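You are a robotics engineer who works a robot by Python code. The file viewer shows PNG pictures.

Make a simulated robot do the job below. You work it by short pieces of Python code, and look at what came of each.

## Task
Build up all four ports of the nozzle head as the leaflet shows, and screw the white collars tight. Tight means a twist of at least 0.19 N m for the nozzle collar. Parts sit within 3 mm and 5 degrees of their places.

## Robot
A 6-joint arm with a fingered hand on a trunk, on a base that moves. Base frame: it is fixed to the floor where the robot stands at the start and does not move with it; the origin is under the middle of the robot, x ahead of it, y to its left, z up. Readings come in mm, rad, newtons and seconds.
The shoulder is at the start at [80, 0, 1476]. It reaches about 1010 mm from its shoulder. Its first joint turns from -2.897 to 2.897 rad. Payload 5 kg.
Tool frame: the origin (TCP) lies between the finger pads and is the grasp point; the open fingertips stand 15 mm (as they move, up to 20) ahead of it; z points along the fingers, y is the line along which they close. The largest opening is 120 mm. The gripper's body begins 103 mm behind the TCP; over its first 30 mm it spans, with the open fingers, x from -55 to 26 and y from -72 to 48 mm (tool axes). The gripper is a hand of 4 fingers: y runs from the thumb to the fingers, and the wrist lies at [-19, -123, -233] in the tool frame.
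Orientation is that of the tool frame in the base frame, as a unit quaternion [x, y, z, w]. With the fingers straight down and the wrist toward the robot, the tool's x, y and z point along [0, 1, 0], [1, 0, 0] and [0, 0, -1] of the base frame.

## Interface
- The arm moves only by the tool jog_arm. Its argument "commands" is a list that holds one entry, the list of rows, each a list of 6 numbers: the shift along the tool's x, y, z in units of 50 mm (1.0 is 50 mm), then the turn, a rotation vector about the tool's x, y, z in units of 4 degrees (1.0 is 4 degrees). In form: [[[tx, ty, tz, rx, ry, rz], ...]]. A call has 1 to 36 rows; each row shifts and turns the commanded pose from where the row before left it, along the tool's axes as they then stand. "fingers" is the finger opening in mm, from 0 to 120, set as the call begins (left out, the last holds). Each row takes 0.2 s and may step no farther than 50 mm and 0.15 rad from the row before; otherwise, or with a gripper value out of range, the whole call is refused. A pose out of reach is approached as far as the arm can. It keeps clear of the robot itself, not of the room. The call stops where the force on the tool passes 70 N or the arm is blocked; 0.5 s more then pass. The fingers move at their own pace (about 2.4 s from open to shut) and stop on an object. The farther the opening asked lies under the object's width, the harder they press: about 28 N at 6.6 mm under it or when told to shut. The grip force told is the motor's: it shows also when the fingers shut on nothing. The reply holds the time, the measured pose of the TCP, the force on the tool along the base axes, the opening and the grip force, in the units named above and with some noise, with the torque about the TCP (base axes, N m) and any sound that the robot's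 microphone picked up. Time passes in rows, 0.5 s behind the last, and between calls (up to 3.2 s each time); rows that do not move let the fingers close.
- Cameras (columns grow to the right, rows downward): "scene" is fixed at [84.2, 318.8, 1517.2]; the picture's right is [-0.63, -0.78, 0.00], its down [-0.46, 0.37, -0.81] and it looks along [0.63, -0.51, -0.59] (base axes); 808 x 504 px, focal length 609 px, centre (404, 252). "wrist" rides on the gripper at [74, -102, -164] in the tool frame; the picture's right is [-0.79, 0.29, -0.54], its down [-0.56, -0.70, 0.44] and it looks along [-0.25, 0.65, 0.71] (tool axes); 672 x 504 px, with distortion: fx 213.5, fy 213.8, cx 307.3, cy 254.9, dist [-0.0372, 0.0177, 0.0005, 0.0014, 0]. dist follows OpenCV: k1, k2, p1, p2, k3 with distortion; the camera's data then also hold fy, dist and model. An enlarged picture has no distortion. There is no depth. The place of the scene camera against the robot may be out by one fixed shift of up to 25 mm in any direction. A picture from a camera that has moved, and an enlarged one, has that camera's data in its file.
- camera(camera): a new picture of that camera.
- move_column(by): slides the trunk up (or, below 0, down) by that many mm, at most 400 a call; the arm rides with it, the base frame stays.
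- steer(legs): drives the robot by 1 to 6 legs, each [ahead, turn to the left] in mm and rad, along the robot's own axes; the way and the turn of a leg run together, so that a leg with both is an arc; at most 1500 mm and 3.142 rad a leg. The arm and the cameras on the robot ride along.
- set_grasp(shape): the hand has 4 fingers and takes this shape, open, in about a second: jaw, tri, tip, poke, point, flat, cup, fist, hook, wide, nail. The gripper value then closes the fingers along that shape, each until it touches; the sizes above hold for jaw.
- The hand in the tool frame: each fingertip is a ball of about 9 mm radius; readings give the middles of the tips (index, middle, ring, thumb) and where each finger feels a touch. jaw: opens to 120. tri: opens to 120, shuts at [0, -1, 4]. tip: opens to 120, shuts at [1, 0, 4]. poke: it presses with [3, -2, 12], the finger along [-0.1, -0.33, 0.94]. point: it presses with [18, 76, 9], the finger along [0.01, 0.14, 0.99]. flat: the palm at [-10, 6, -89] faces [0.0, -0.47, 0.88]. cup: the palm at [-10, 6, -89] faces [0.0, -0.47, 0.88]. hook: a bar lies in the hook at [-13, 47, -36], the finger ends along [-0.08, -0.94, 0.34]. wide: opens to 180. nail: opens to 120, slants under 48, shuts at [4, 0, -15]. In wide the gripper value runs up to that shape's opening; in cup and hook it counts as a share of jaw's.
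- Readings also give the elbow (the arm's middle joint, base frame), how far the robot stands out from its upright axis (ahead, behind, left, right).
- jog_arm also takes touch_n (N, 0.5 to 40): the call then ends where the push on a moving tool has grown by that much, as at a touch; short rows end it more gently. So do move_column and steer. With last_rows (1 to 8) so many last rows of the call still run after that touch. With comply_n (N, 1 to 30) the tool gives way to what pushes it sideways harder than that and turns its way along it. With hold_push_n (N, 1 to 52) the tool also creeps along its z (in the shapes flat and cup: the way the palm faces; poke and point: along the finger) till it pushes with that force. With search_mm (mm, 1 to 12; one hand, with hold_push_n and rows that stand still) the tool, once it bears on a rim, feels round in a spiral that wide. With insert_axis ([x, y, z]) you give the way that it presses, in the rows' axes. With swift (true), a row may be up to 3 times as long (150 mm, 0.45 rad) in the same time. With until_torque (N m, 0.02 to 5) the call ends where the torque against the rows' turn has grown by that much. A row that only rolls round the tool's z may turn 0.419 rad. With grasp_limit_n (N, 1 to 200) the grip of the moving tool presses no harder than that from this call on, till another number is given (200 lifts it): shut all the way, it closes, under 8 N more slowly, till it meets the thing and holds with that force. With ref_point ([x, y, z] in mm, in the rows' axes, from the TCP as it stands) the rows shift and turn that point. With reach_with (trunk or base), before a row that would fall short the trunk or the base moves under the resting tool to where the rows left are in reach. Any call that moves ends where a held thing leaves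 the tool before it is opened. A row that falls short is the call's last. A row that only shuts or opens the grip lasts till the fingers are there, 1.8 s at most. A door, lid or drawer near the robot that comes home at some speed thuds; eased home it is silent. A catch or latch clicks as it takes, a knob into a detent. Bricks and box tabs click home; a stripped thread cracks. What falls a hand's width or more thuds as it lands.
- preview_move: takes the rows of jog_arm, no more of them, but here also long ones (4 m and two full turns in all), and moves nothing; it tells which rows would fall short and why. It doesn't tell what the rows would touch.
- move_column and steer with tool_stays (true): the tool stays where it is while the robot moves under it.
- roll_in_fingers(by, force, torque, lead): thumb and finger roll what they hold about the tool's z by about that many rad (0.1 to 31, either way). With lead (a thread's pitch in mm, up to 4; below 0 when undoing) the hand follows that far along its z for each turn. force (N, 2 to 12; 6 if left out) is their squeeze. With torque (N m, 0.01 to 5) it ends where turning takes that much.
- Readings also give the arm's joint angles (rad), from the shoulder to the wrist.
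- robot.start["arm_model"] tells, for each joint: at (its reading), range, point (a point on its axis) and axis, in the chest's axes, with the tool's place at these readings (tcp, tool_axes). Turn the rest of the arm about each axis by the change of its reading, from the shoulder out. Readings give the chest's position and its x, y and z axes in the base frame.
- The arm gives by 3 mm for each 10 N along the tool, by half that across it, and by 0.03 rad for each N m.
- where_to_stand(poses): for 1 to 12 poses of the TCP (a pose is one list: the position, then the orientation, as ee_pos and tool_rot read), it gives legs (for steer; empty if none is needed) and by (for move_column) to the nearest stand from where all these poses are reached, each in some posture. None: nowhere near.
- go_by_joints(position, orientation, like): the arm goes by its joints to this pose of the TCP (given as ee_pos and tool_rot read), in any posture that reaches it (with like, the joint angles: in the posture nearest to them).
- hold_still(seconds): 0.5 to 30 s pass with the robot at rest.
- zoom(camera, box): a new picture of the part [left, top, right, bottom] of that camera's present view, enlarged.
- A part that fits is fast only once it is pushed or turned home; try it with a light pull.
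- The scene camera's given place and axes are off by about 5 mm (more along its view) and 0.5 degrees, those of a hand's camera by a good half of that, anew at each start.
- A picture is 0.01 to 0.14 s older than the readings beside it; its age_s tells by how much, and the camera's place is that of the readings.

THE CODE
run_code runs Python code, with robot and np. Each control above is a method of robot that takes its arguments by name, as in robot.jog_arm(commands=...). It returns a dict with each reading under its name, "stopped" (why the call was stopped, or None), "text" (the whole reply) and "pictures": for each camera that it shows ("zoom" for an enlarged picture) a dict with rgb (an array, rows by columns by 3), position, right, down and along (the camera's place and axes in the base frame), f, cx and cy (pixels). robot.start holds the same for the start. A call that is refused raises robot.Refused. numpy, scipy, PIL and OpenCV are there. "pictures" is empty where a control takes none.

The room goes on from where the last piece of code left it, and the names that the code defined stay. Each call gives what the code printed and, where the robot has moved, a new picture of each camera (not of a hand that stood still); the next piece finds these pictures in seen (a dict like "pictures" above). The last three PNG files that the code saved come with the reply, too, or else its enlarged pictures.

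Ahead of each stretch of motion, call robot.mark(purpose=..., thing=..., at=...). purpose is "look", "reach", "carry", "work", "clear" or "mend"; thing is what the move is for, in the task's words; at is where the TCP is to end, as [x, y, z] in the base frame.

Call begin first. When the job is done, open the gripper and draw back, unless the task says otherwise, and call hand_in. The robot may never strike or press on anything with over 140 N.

Request:
begin()

```text
The code runs in /workdir/runs/start0.
clock: 0.0
ee_pos: [522.9, -535.1, 1194.0]
tool_rot: [0.707, 0.707, 0.0, 0.0]
contact_force: [0.1, 0.4, 0.6]
moment: [0.01, 0.02, -0.03]
width: 119.6
gripper_force: 0.0
shape: jaw
fingertips: [[8.0, 68.3, 4.6], [-13.6, 68.8, 5.3], [-35.4, 69.5, -0.2], [-0.4, -69.4, 2.1]]
joint angles: [1.049, 0.909, 0.0, 1.3, 0.567, -1.81, -0.798]
elbow: [251.6, -297.0, 1256.9]
trunk travel left (down, up): [-755.0, 85.0]
robot x, y, heading: [-4.4, 1.4, 0.001]
stands out: [614.0, 296.0, 338.0, 611.0]
chest position: [0.2, -0.4, 1475.9]
chest axes: [[1.0, 0.0, -0.0001], [0.0, 1.0, 0.0002], [0.0001, -0.0002, 1.0]]
at 0 s; pictures: scene, wrist
```

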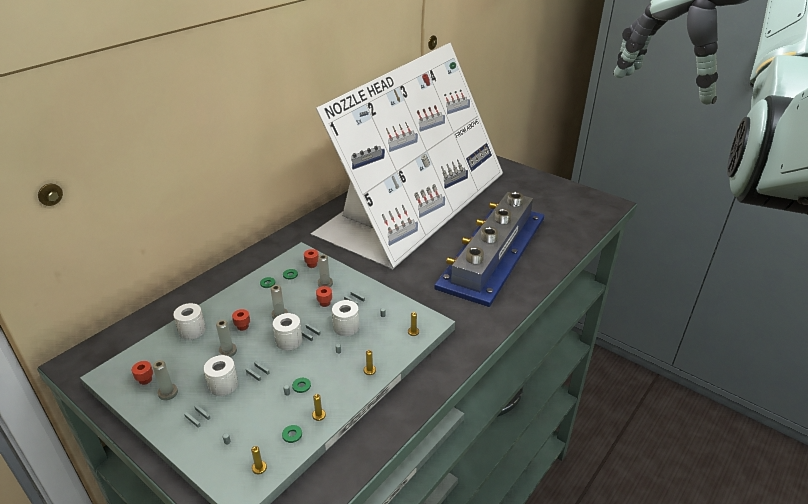

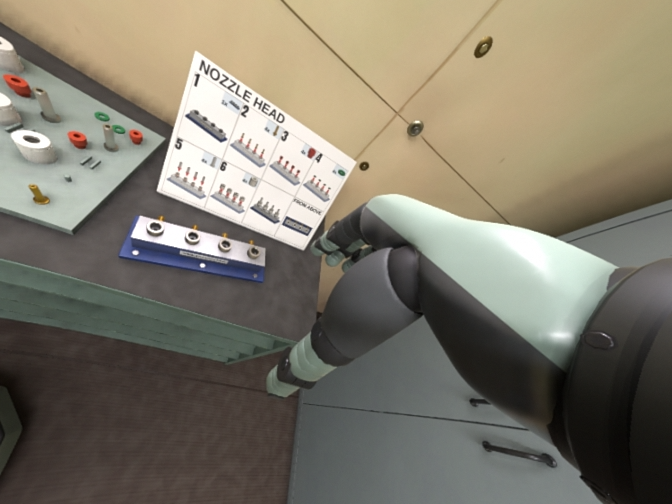

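```python
print(robot.start.keys())
print(robot.start['arm_model'])
for k,v in robot.start['pictures'].items():
    print(k,{a:b for a,b in v.items() if a!='rgb'})
from PIL import Image
def sv(r,name,key='zoom'):
    Image.fromarray(r['pictures'][key]['rgb']).save(name)
r=robot.zoom(camera='scene',box=[310,35,510,275]); sv(r,'a.png'); print(r['text']); print(r['pictures']['zoom']['rgb'].shape)
r=robot.zoom(camera='wrist',box=[150,40,370,260]); sv(r,'b.png')
```

```text
dict_keys(['stopped', 'text', 'clock', 'ee_pos', 'tool_rot', 'contact_force', 'moment', 'width', 'gripper_force', 'shape', 'fingertips', 'joint angles', 'elbow', 'trunk travel left (down, up)', 'robot x, y, heading', 'stands out', 'chest position', 'chest axes', 'pictures', 'arm_model'])
{'at': [1.04929, 0.91001, 0.0, 1.30097, 0.56671, -1.80973, -0.79796], 'range': [[-2.86234, 2.86234], [-1.15192, 2.16421], [0.0, 0.0], [0.03491, 2.56563], [-2.86234, 2.86234], [-2.00713, 2.00713], [-3.00197, 3.00197]], 'point': [[79.9, 0.3, 105.1], [79.9, 0.3, 0.1], [127.9, -83.3, -74.9], [251.8, -299.0, -219.2], [306.8, -394.7, -185.2], [399.1, -555.4, -47.1], [441.2, -555.4, -103.0]], 'axis': [[0.0001, -0.0002, -1.0], [-0.8671, -0.4981, 0.0], [0.0, 0.0, 0.0], [-0.8671, -0.4981, 0.0], [0.3994, -0.6953, 0.5975], [-0.5718, -0.6984, -0.4305], [0.6017, -0.0003, -0.7987]], 'slides': [False, False, False, False, False, False, False], 'tcp': [522.0, -536.1, -280.1], 'tool_axes': [[-0.0001, 1.0, -0.0005], [1.0, 0.0001, -0.0001], [-0.0001, -0.0005, -1.0]]}
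scene {'position': array([  84.2,  318.8, 1517.2]), 'right': array([-0.6254, -0.7803,  0.    ]), 'down': array([-0.4603,  0.3689, -0.8075]), 'along': array([ 0.6301, -0.505 , -0.5899]), 'f': 609.0, 'cx': 404.0, 'cy': 252.0, 'age_s': 0.035}
wrist {'position': array([ 420.9, -461.6, 1359. ]), 'right': array([ 0.289 , -0.7892,  0.542 ]), 'down': array([-0.701 , -0.56  , -0.4416]), 'along': array([ 0.652 , -0.2523, -0.715 ]), 'f': 213.5, 'cx': 307.3, 'cy': 254.9, 'fy': 213.8, 'dist': array([-0.0372,  0.0177,  0.0005,  0.0014,  0.    ]), 'model': 'radial', 'age_s': 0.024}
2.10 times; it has an f, cx and cy of its own
(504, 808, 3)
at 0 s; pictures: a.png, b.png
```

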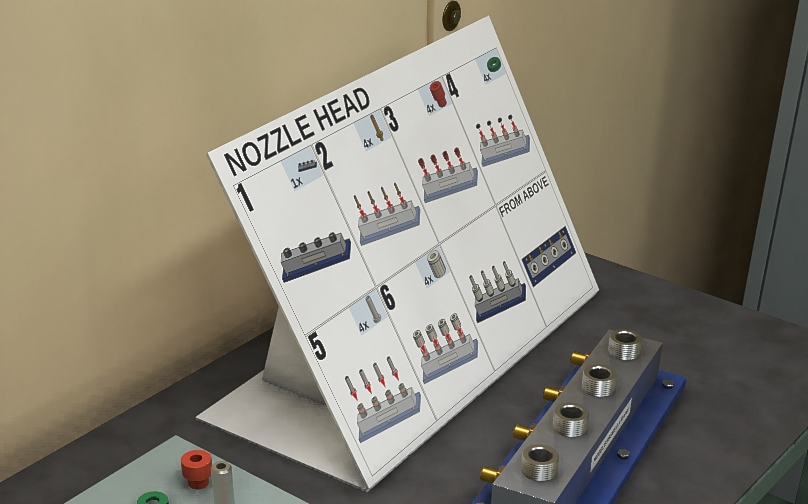

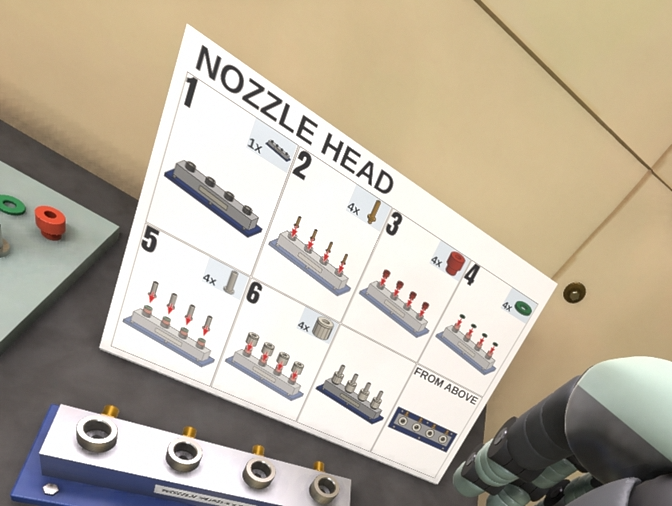

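```python
def zs(cam,box,name):
    r=robot.zoom(camera=cam,box=box); sv(r,name); return r['pictures']['zoom']
p=zs('scene',[360,70,470,160],'a.png')
p=zs('scene',[370,150,480,250],'b.png')
p=zs('wrist',[220,100,340,200],'c.png')
```

```text
at 0 s; pictures: a.png, b.png, c.png
```

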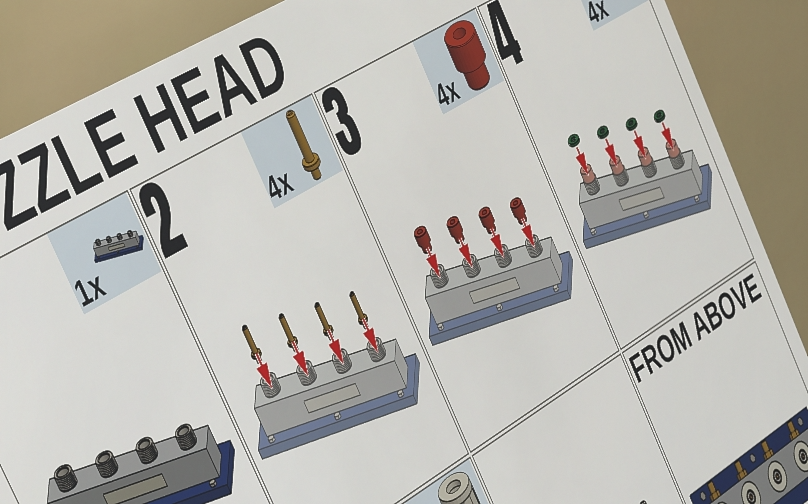

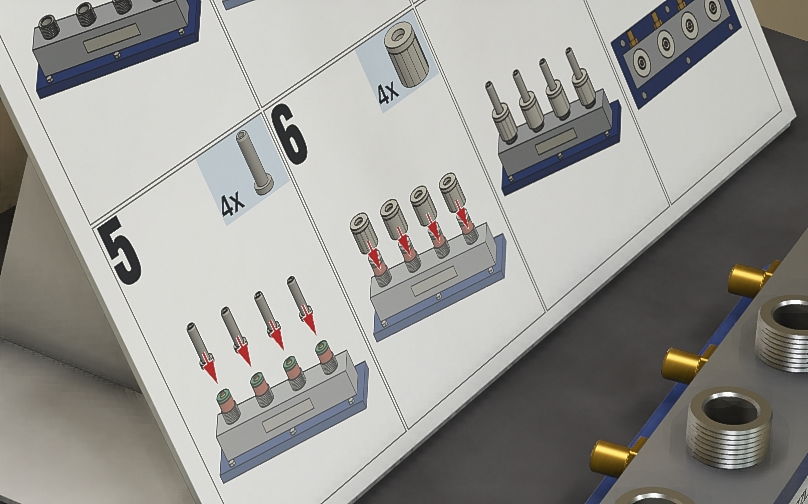

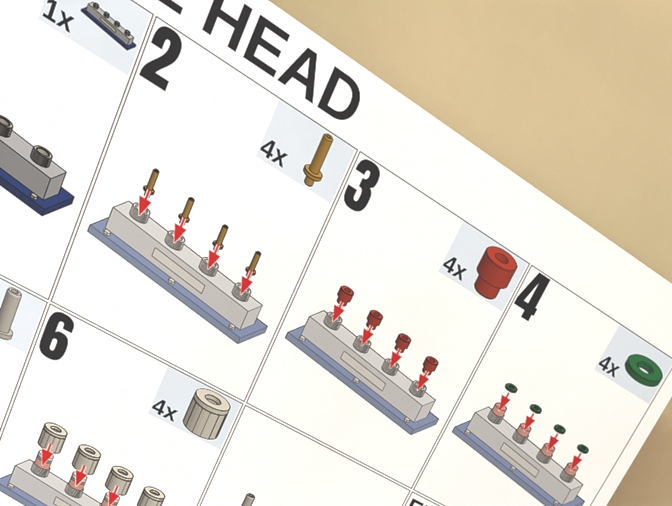

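```python
p=zs('scene',[230,240,430,365],'a.png')
p=zs('scene',[120,290,320,415],'b.png')
p=zs('scene',[160,350,400,490],'c.png')
```

```text
at 0 s; pictures: a.png, b.png, c.png
```

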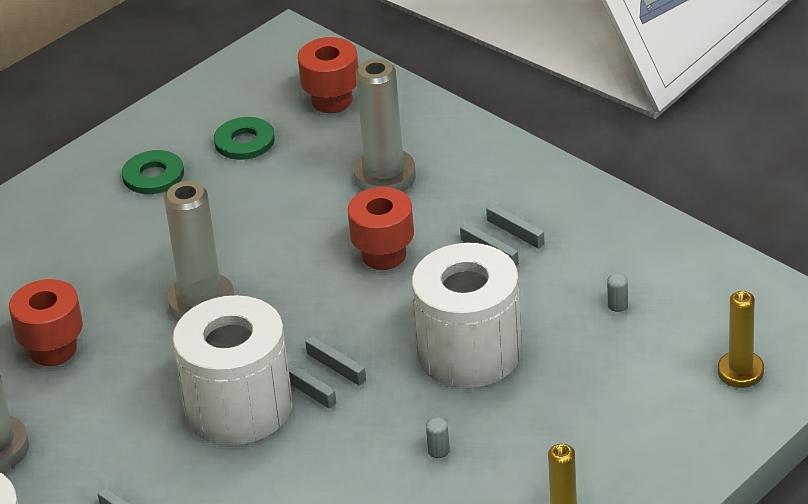

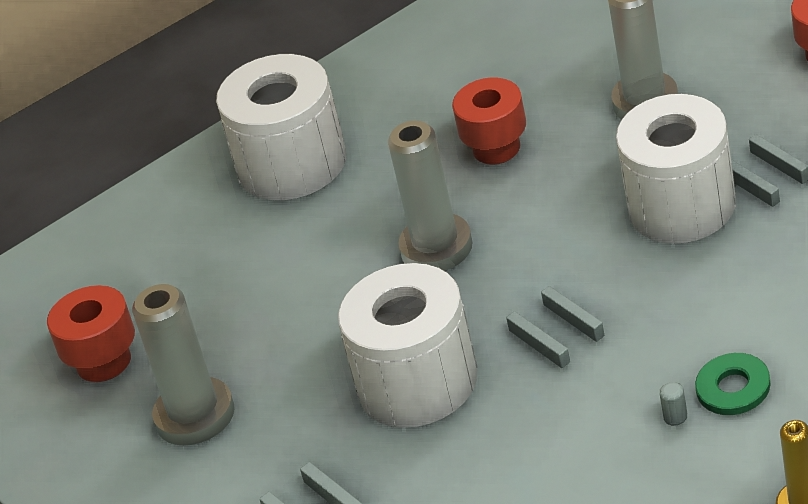

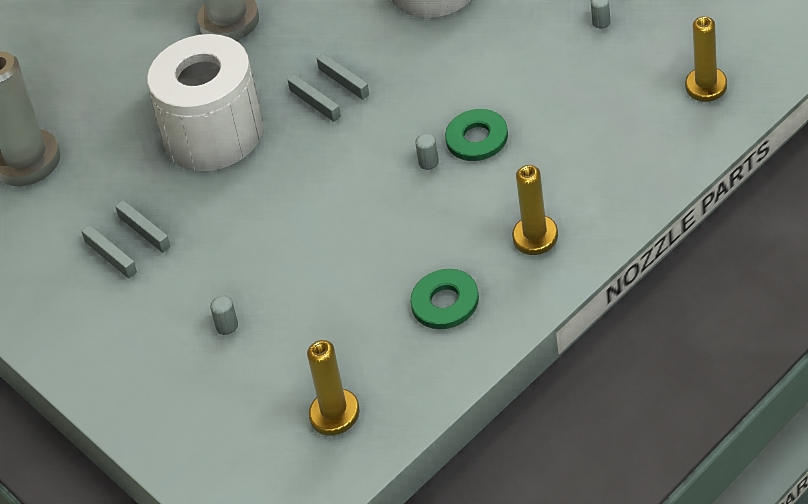

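```python
p=zs('scene',[420,180,560,310],'a.png')
p=zs('wrist',[110,190,280,300],'b.png')
p=zs('wrist',[0,30,170,240],'c.png')
```

```text
at 0 s; pictures: a.png, b.png, c.png
```

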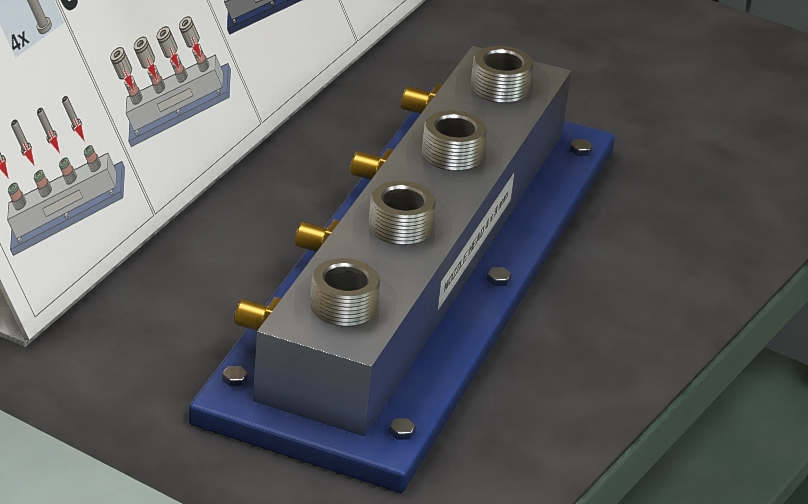

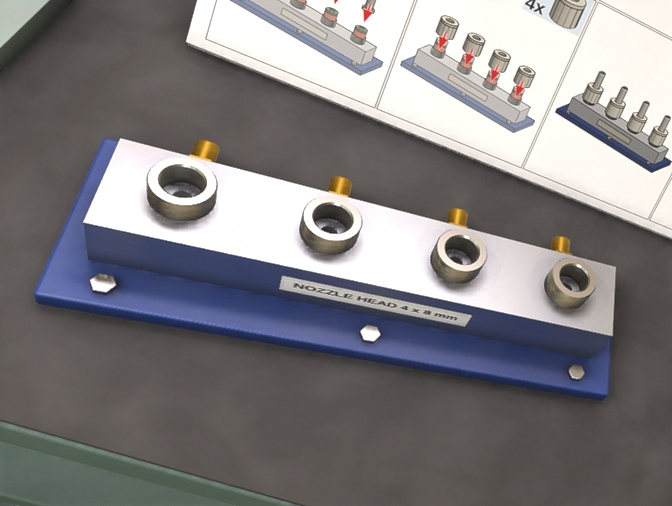

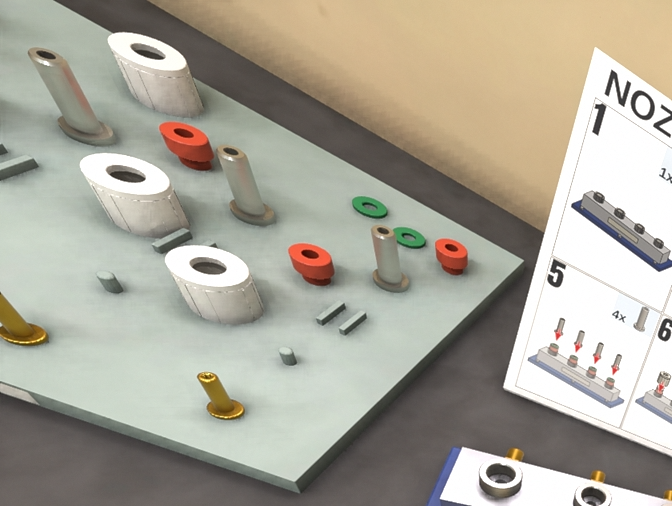

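```python
import cv2
from scipy.spatial.transform import Rotation as Rot
from scipy.optimize import least_squares
np.set_printoptions(precision=2,suppress=True,linewidth=160)
def ray(p,u,v):
    fy=p.get('fy',p['f'])
    if 'dist' in p and p['dist'] is not None and np.any(p['dist']):
        K=np.array([[p['f'],0,p['cx']],[0,fy,p['cy']],[0,0,1.]])
        x,y=cv2.undistortPoints(np.array([[[u,v]]],float),K,np.array(p['dist']))[0,0]
    else: x=(u-p['cx'])/p['f']; y=(v-p['cy'])/fy
    d=x*np.array(p['right'])+y*np.array(p['down'])+np.array(p['along'])
    return np.array(p['position'],float),d/np.linalg.norm(d)
def proj(p,P):
    P=np.atleast_2d(P)-np.array(p['position'])
    X=np.stack([P@p['right'],P@p['down'],P@p['along']],1)
    fy=p.get('fy',p['f'])
    x=X[:,0]/X[:,2];y=X[:,1]/X[:,2]
    if 'dist' in p and p['dist'] is not None and np.any(p['dist']):
        k1,k2,p1,p2,k3=p['dist'];r2=x*x+y*y;c=1+k1*r2+k2*r2*r2+k3*r2**3
        x,y=x*c+2*p1*x*y+p2*(r2+2*x*x),y*c+p1*(r2+2*y*y)+2*p2*x*y
    return np.stack([x*p['f']+p['cx'],y*fy+p['cy']],1).squeeze()
def tri(rays):
    A=np.zeros((3,3));b=np.zeros(3)
    for o,d in rays:
        M=np.eye(3)-np.outer(d,d);A+=M;b+=M@o
    P=np.linalg.solve(A,b)
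    return P,[float(np.linalg.norm(np.cross(P-o,d))) for o,d in rays]
def onz(p,u,v,z):
    o,d=ray(p,u,v);return o+d*(z-o[2])/d[2]
def Z(cam,box): return robot.zoom(camera=cam,box=box)['pictures']['zoom']
sH=Z('scene',[420,180,560,310]); wH=Z('wrist',[110,190,280,300]); wT=Z('wrist',[0,30,170,240]); sA=Z('scene',[230,240,430,365]); sB=Z('scene',[120,290,320,415]); sC=Z('scene',[160,350,400,490])
print({a:b for a,b in wH.items() if a!='rgb'})
for a,b in zip([(345,274),(402,197),(455,126),(503,60)],[(182,181),(331,218),(459,249),(571,276)]):
    print('port',*tri([ray(sH,*a),ray(wH,*b)]))
for n,a,b in [('bolt',(402,426),(103,283)),('bolt',(499,274),(370,333)),('bolt',(581,145),(576,372)),('corner',(373,366),(84,223)),('corner',(571,70),(613,334))]:
    print(n,*tri([ray(sH,*a),ray(wH,*b)]))
for n,a,b in [('red',(327,53),(451,248)),('red',(380,207),(311,254)),('red',(43,300),(184,132)),('noz',(375,68),(383,231)),('noz',(186,192),(231,151)),('green',(244,135),(409,236)),('green',(153,169),(370,206)),('white',(465,276),(208,267)),('white',(228,331),(126,175)),('pin',(742,297),(208,377)),('traycorner',(289,9),(523,261))]:
    print(n,*tri([ray(sA,*a),ray(wT,*b)]))
```

```text
{'position': array([ 420.9, -461.6, 1359. ]), 'right': array([ 0.29, -0.79,  0.54]), 'down': array([-0.7 , -0.56, -0.44]), 'along': array([ 0.65, -0.25, -0.71]), 'f': 821.0, 'cx': 777.1, 'cy': 292.1, 'age_s': 0.024}
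port [ 652.67 -292.15  913.91] [3.2984801223242037, 3.2984801223242464]
port [ 681.51 -355.83  912.13] [2.9949368371190968, 2.994936837119216]
port [ 710.14 -419.73  911.17] [2.424671810087042, 2.424671810087141]
port [ 739.36 -484.18  910.23] [2.0547002333294393, 2.0547002333293394]
bolt [ 606.38 -286.95  861.37] [3.431549562605019, 3.431549562604997]
bolt [ 659.8  -405.29  858.81] [3.1028375434624196, 3.1028375434625266]
bolt [ 714.1  -525.08  855.57] [2.951246810358715, 2.9512468103590703]
corner [ 614.02 -272.6   897.03] [3.0007070933178386, 3.0007070933177955]
corner [ 731.82 -529.36  891.23] [1.800128109594784, 1.800128109594554]
red [847.22 -87.48 892.16] [1.94431573748568, 1.9443157374859346]
red [745.43 -49.21 892.67] [1.8370949547411284, 1.8370949547408166]
red [776.59  80.49 894.57] [1.7976896429444307, 1.797689642944342]
noz [787.89 -76.83 923.51] [1.931597273901298, 1.931597273901366]
noz [764.28  22.37 925.04] [1.8428300206612611, 1.8428300206612878]
green [846.59 -43.31 869.97] [1.518600194612057, 1.518600194611908]
green [849.69  -1.8  870.16] [1.7498786732341869, 1.7498786732341118]
white [676.04 -44.51 905.54] [3.1835330924949825, 3.183533092494928]
white [704.67  40.1  906.14] [2.9382232533142068, 2.9382232533143657]
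pin [ 603.05 -118.75  904.75] [3.202321357303693, 3.2023213573036737]
traycorner [ 920.87 -109.63  864.93] [1.908857974402988, 1.9088579744029255]
at 0 s; pictures: 016_zoom.png, 017_zoom.png, 018_zoom.png
```

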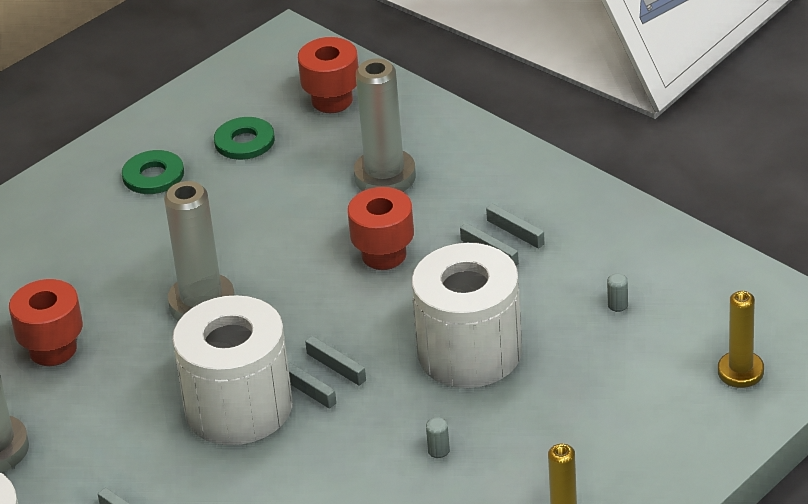

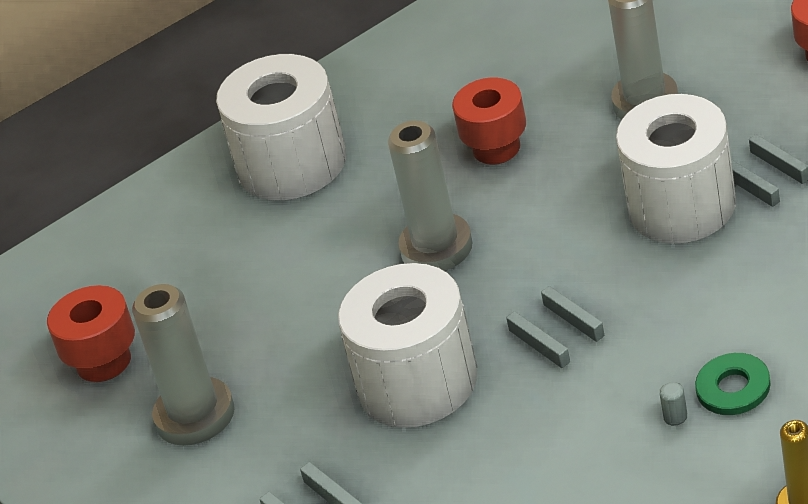

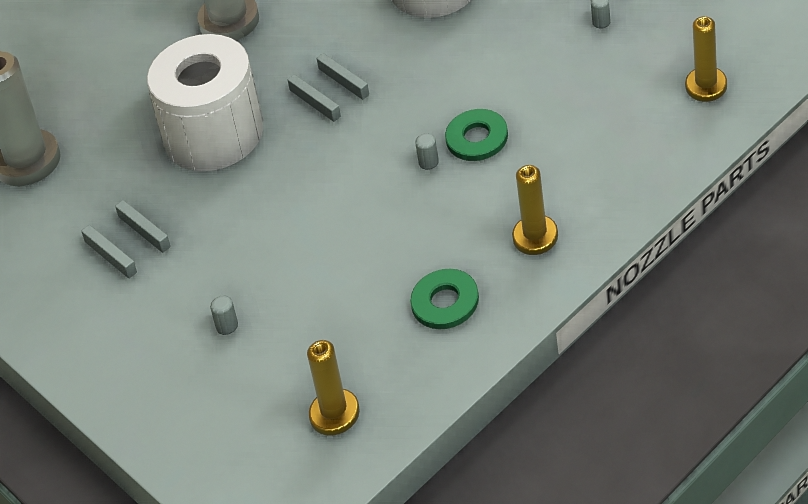

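```python
def zat(cam,P,base=None,k=6.0):
    b=base if base is not None else CUR[cam]
    u,v=proj(b,P)
    W,H=(808,504) if cam=='scene' else (672,504)
    w,h=W/k,H/k
    l=min(max(u-w/2,0),W-w);t=min(max(v-h/2,0),H-h)
    return Z(cam,[l,t,l+w,t+h])
CUR=dict(robot.start['pictures'])
def crop(p,P,half=100,s=3):
    u,v=proj(p,P);l=int(round(u-half));t=int(round(v-half))
    im=Image.fromarray(p['rgb']).crop((l,t,l+2*half,t+2*half)).resize((2*half*s,2*half*s),Image.BICUBIC)
    q=dict(p);q['rgb']=np.array(im);q['f']=p['f']*s;q['cx']=(p['cx']-l+0.5)*s-0.5;q['cy']=(p['cy']-t+0.5)*s-0.5
    if 'fy' in p:q['fy']=p['fy']*s
    return q
def save(ps,name):
    if not isinstance(ps,list):ps=[ps]
    ims=[p['rgb'] if isinstance(p,dict) else p for p in ps]
    H=max(i.shape[0] for i in ims)
    Image.fromarray(np.hstack([np.pad(i,((0,H-i.shape[0]),(0,0),(0,0))) for i in ims])).save(name)
l1=Z('scene',[340,90,474,174]);l2=Z('scene',[370,160,504,244])
w1=Z('wrist',[230,100,342,184]); w2=Z('wrist',[160,140,272,224])
def cr(p,box,s=4):
    im=Image.fromarray(p['rgb']).crop(box);return np.array(im.resize((im.width*s,im.height*s),Image.LANCZOS))
save([l1,l2],'a.png');save([w1,w2],'b.png')
p1=Z('scene',[440,210,574,294]); p2=Z('wrist',[125,190,237,274])
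save([p1,p2],'c.png')
```

```text
at 0 s; pictures: a.png, b.png, c.png
```

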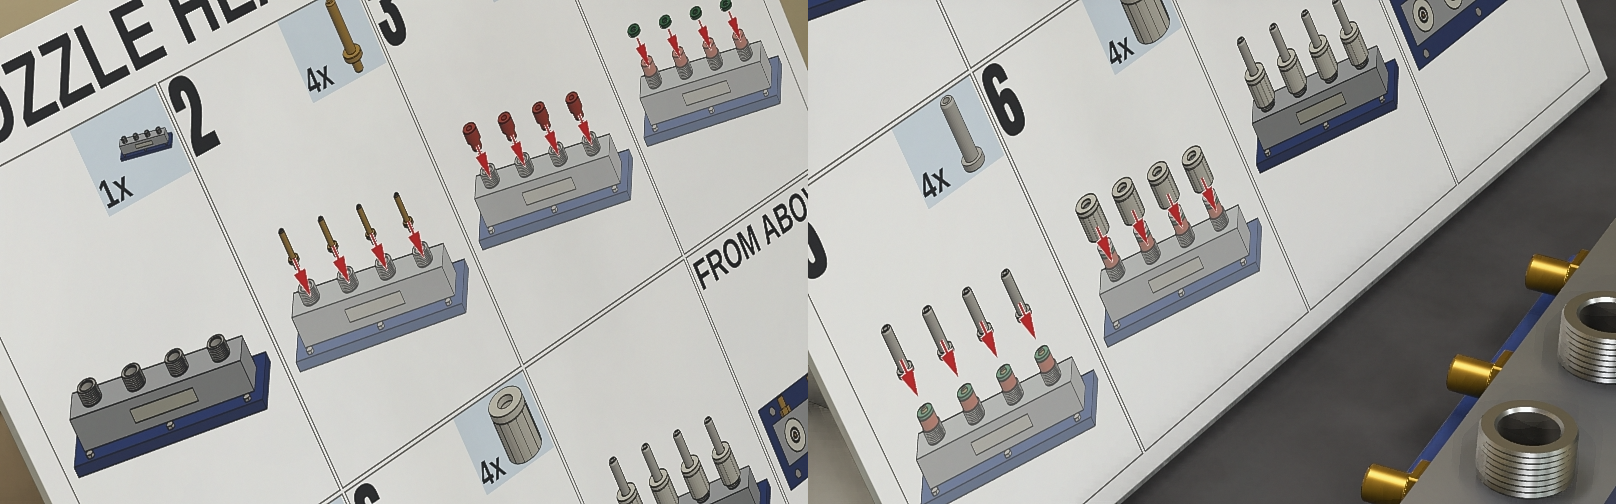

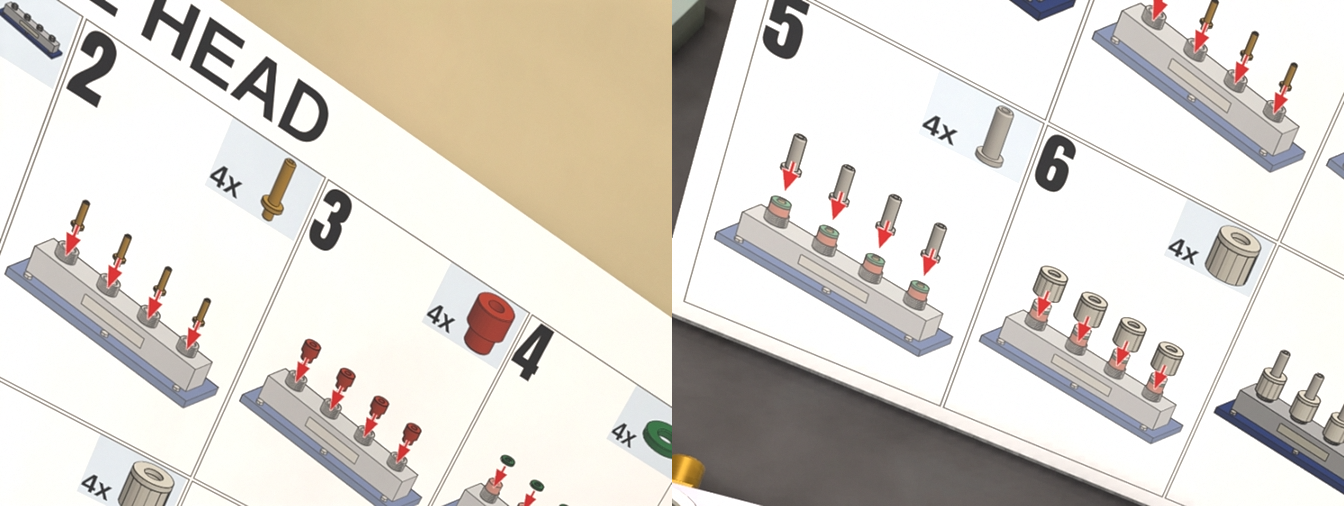

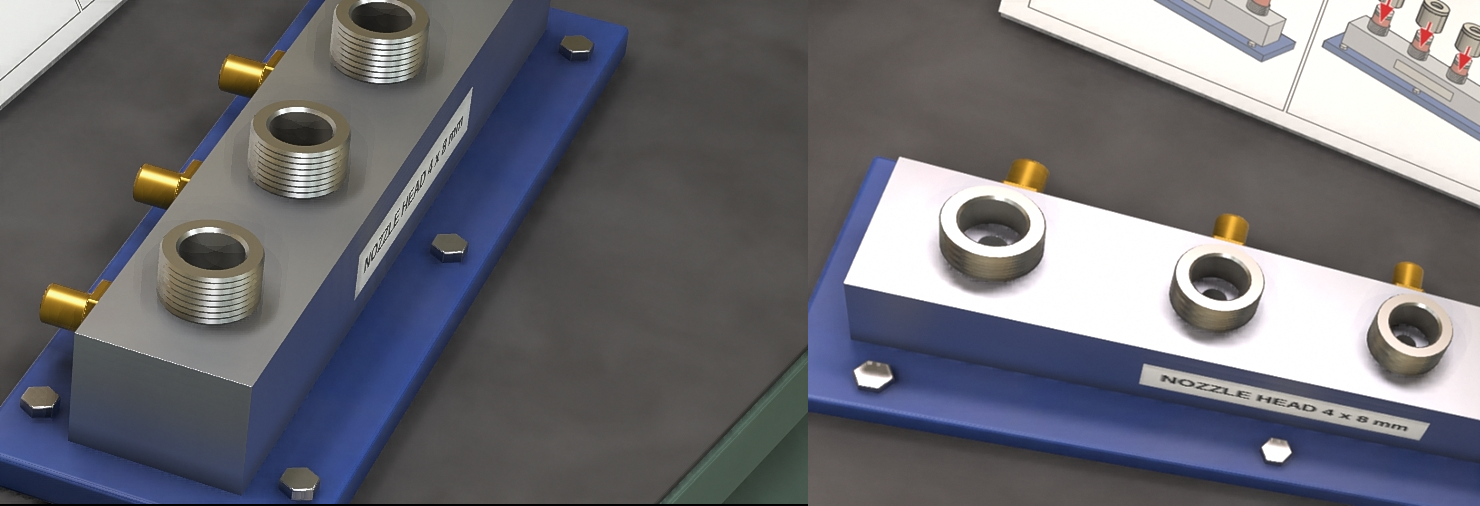

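```python
S0=robot.start
Rt=Rot.from_quat(S0['tool_rot']).as_matrix()
tips=np.array(S0['fingertips'])@Rt.T+S0['ee_pos']
sF=Z('scene',[595,20,729,110])
def draw(p,pts,col=(255,0,255),r=2,img=None):
    im=p['rgb'].copy() if img is None else img
    for u,v in np.atleast_2d(proj(p,pts)):
        if abs(u)<5000 and abs(v)<5000: cv2.circle(im,(int(round(u*16)),int(round(v*16))),int(r*16),col,1,cv2.LINE_AA,4)
    return im
im=draw(sF,tips,r=9*sF['f']/980)
wF=Z('wrist',[230,210,390,410])
im2=draw(wF,tips,r=9*wF['f']/200)
save([im,im2],'a.png')
print(tips)
```

```text
[[ 591.2 -527.1 1189.4]
 [ 591.7 -548.7 1188.7]
 [ 592.4 -570.5 1194.2]
 [ 453.5 -535.5 1191.9]]
at 0 s; pictures: a.png
```

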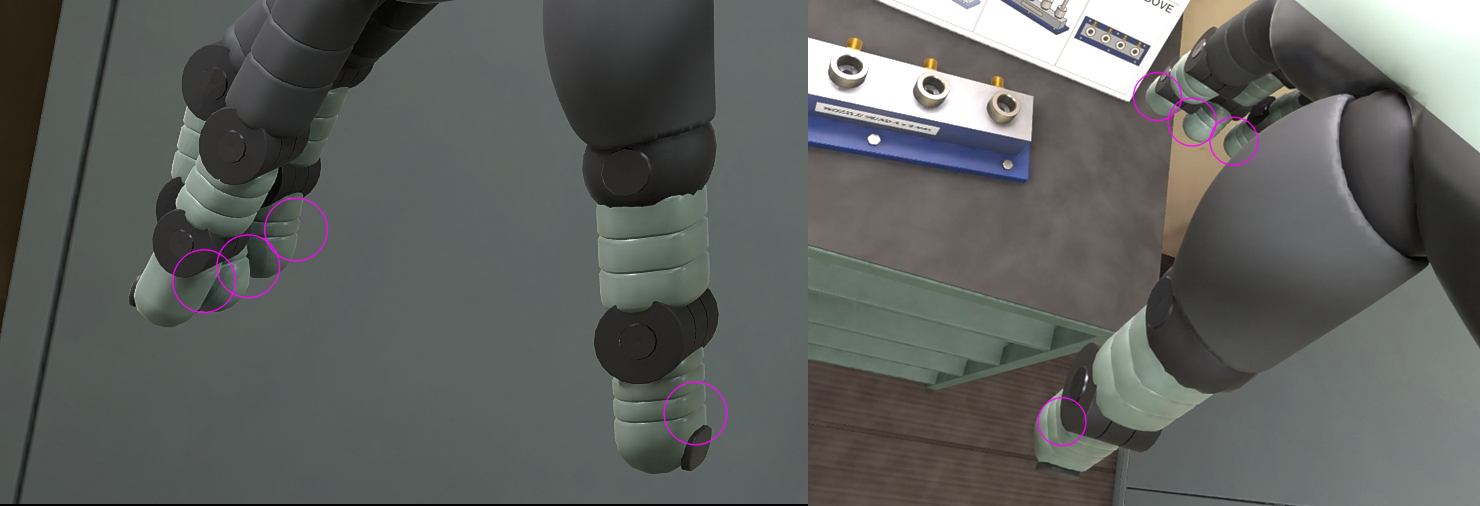

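```python
def corr(p,c):
    # c: shift(3) and rotation(3), in the camera's own axes
    A=np.array([p['right'],p['down'],p['along']]).T
    U,_,Vt=np.linalg.svd(A);A=U@Vt
    q=dict(p);q['position']=np.array(p['position'])+A@c[:3]
    B=A@Rot.from_rotvec(c[3:6]).as_matrix()
    q['right'],q['down'],q['along']=B.T
    return q
F=[]
for a,b in zip([(345,274),(402,197),(455,126),(503,60)],[(182,181),(331,218),(459,249),(571,276)]): F.append(('port',(sH,a),(wH,b)))
for n,a,b in [('bolt',(402,426),(103,283)),('bolt',(499,274),(370,333)),('bolt',(581,145),(576,372)),('corner',(373,366),(84,223)),('corner',(571,70),(613,334)),('corner',(257,331),(120,139))]: F.append((n,(sH,a),(wH,b)))
for n,a,b in [('red',(327,53),(451,248)),('red',(380,207),(311,254)),('red',(43,300),(184,132)),('noz',(375,68),(383,231)),('noz',(186,192),(231,151)),('green',(244,135),(409,236)),('green',(153,169),(370,206)),('white',(465,276),(208,267)),('white',(228,331),(126,175)),('pin',(742,297),(208,377)),('tray',(289,9),(523,261))]: F.append((n,(sA,a),(wT,b)))
F+= [('white',(sB,(273,88)),(wT,(148,51))),('noz',(sB,(410,133)),(wT,(46,55)))]
sL=Z('scene',[310,35,510,275]); wL=Z('wrist',[150,40,370,260])
F+= [('ltop',(sL,(208,153)),(wL,(187,24))),('ltop',(sL,(489,16)),(wL,(557,284))),('lbot',(sL,(368,488)),(wL,(99,348))),('lbot',(sL,(598,290)),(wL,(439,483)))]
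names=sorted(set(f[0] for f in F))
P0=np.array([tri([ray(f[1][0],*f[1][1]),ray(f[2][0],*f[2][1])])[0] for f in F])
def res(x):
    cs,cw=x[:6],x[6:12];zs_=dict(zip(names,x[12:12+len(names)]));XY=x[12+len(names):].reshape(-1,2);r=[]
    for f,xy in zip(F,XY):
        P=np.r_[xy,zs_[f[0]]]
        r+=list((proj(corr(f[1][0],cs),P)-f[1][1])/1.0)+list((proj(corr(f[2][0],cw),P)-f[2][1])/1.0)
    r+=list(cs[:3]/14)+list(cs[3:]/0.007)+list(cw[:3]/2.5)+list(cw[3:]/0.004)
    r+=list((proj(corr(sF,cs),tips[0])-(166,296))/6)
    r+=list((proj(corr(sF,cs),tips[3])-(655,432))/10)
    return np.array(r)
x0=np.r_[np.zeros(12),[np.mean([P[2] for P,f in zip(P0,F) if f[0]==n]) for n in names],P0[:,:2].ravel()]
s=least_squares(res,x0,x_scale='jac',loss='soft_l1')
x=s.x;CS=x[:6].copy();CW=x[6:12].copy();print(CS[:3],np.degrees(CS[3:]),CW[:3],np.degrees(CW[3:]));print(dict(zip(names,x[12:12+len(names)].round(1))))
XY=x[12+len(names):].reshape(-1,2)
for f,xy,r in zip(F,XY,s.fun.reshape(-1,4)):print(f[0],xy,r)
print(np.linalg.norm(np.diff(XY[:4],axis=0),axis=1),s.fun[-16:])
```

```text
[ 7.57  2.6  -5.17] [ 0.26  0.07 -0.16] [-0.57 -0.93  1.19] [-0.03 -0.05  0.05]
{'bolt': np.float64(868.8), 'corner': np.float64(904.0), 'green': np.float64(874.7), 'lbot': np.float64(857.7), 'ltop': np.float64(1122.7), 'noz': np.float64(928.2), 'pin': np.float64(909.5), 'port': np.float64(921.4), 'red': np.float64(897.4), 'tray': np.float64(871.3), 'white': np.float64(909.7)}
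port [ 646.48 -295.45] [ 0.47  0.71  0.32 -0.97]
port [ 673.9  -357.89] [ 0.63 -0.07 -0.07 -1.06]
port [ 701.24 -420.43] [ 0.06 -0.03 -0.02 -0.08]
port [ 729.14 -483.26] [-0.35  0.32  0.24  0.4 ]
bolt [ 600.88 -290.27] [-0.15  0.09  0.07  0.19]
bolt [ 652.32 -406.47] [-0.04 -0.04 -0.02  0.07]
bolt [ 703.76 -522.67] [ 0.32 -0.06 -0.09 -0.44]
corner [ 608.49 -276.26] [-0.43 -0.23 -0.1   0.69]
corner [ 720.63 -526.87] [-0.47 -0.6  -0.32  1.16]
corner [ 656.88 -254.45] [ 0.05 -0.01 -0.01 -0.07]
red [841.17 -92.48] [ 0.06  0.37  0.45 -0.34]
red [739.87 -54.49] [-0.11 -0.73 -0.76  0.55]
red [772.1   75.02] [-0.22 -0.12 -0.2   1.08]
noz [782.29 -82.  ] [ 0.04  0.07  0.09 -0.14]
noz [759.67  16.9 ] [-0.19  0.01 -0.06  0.69]
green [840.49 -48.49] [-0.13 -0.06 -0.1   0.51]
green [843.92  -7.07] [-0.   -0.14 -0.17  0.06]
white [671.88 -49.77] [ 0.19  0.58  0.52 -0.75]
white [700.72  34.69] [ 0.23  0.    0.07 -0.84]
pin [ 598.73 -123.78] [-0.05 -0.05 -0.04  0.13]
tray [ 913.76 -114.25] [ 0.16  0.27  0.41 -0.89]
white [812.81 139.19] [-0.08 -0.1  -0.14  0.32]
noz [737.45 116.32] [ 0.05 -0.18 -0.12 -0.14]
ltop [ 906.18 -166.3 ] [ 0.01 -0.13 -0.06  0.01]
ltop [1028.89 -574.1 ] [-0.08  0.04 -0.01  0.14]
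lbot [ 761.06 -209.87] [ 0.22  0.92  0.48 -0.55]
lbot [ 886.83 -620.48] [ 0.1  -0.9  -0.65  0.12]
[68.2  68.25 68.75] [ 0.54  0.19 -0.37  0.65  0.17 -0.39 -0.23 -0.37  0.48 -0.13 -0.24  0.22  0.02  0.25 -0.5  -0.24]
at 0 s; pictures: 027_zoom.png, 028_zoom.png
```

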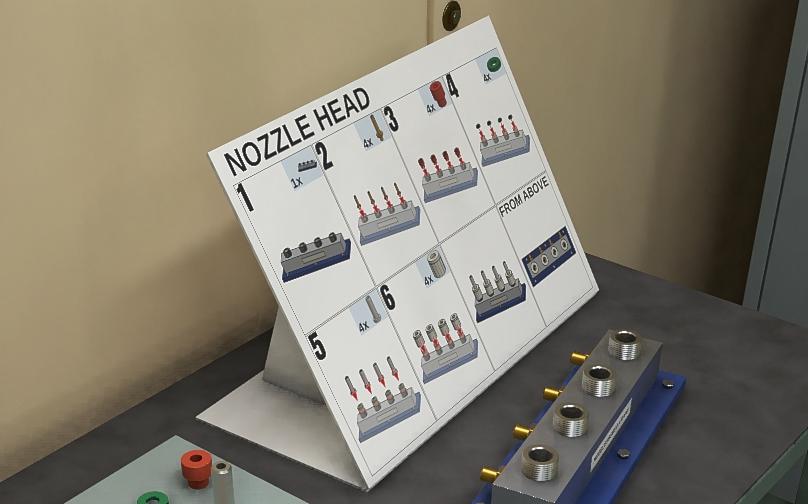

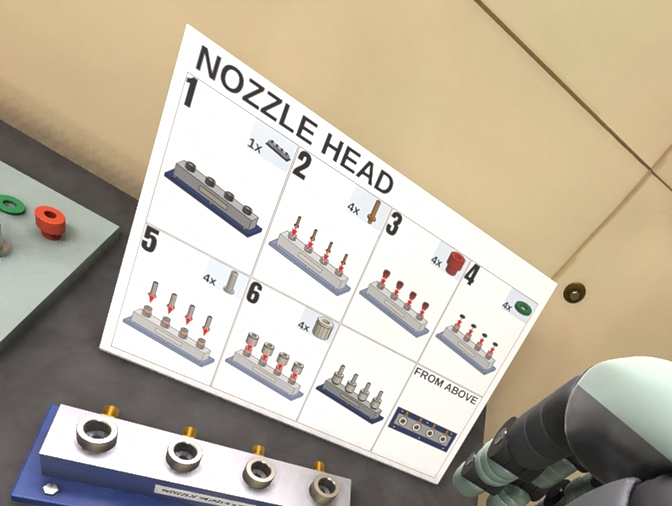

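```python
zz=dict(zip(names,x[12:12+len(names)]))
PORT=np.c_[XY[:4],np.full(4,zz['port'])]
pk={'pin':[(sA,742,297),(sC,704,22),(sC,528,172),(sC,321,349)],
'red':[(sA,327,53),(sA,380,207),(sA,43,300),(sB,86,311)],
'noz':[(sA,375,68),(sA,186,192),(sB,410,133),(sB,157,299)],
'green':[(sA,244,135),(sA,153,169),(sC,476,132),(sC,444,295)],
'white':[(sA,465,276),(sA,228,331),(sB,273,88),(sB,400,305)]}
PART={k:np.array([onz(corr(p,CS),u,v,zz[k]) for p,u,v in l]) for k,l in pk.items()}
for k in PART:print(k,PART[k])
sc=corr(CUR['scene'],CS)
for n,uv,z in [('table front',(637,205),850),('table front',(352,503),850),('table back',(38,368),850),('tray',(455,323),871),('tray',(81,379),871)]: print(n,onz(sc,*uv,z))
CUR['scene']=robot.start['pictures']['scene']
def zs6(P): return corr(zat('scene',P,base=sc),CS)
cs_=[]
for k,i,dz in [('pin',3,-18),('red',3,-12),('green',3,0),('noz',3,-28),('white',3,-18)]:
    P=PART[k][i]+[0,0,dz];cs_.append(crop(zs6(P),P,130,2))
P=PORT[0]+[0,0,-8];cs_.append(crop(zs6(P),P,130,2))
save(cs_[:3],'a.png');save(cs_[3:],'b.png')
```

```text
pin [[ 598.69 -123.78  909.51]
 [ 576.27  -24.88  909.51]
 [ 553.62   74.46  909.51]
 [ 530.83  173.57  909.51]]
red [[841.42 -92.61 897.37]
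 [739.46 -54.28 897.37]
 [771.98  74.99 897.37]
 [757.63 231.19 897.37]]
noz [[782.35 -82.02 928.25]
 [759.64  16.84 928.25]
 [737.38 116.37 928.25]
 [714.56 215.48 928.25]]
green [[840.42 -48.52 874.69]
 [843.83  -7.03 874.69]
 [612.36  66.04 874.69]
 [549.69 117.57 874.69]]
white [[672.19 -49.9  909.7 ]
 [700.77  34.75 909.7 ]
 [812.74 139.19 909.7 ]
 [681.27 149.61 909.7 ]]
table front [ 622.04 -750.48  850.  ]
table front [434.79 105.4  850.  ]
table back [902.74 344.38 850.  ]
tray [ 574.93 -188.11  871.  ]
tray [816.61 301.48 871.  ]
at 0 s; pictures: a.png, b.png
```

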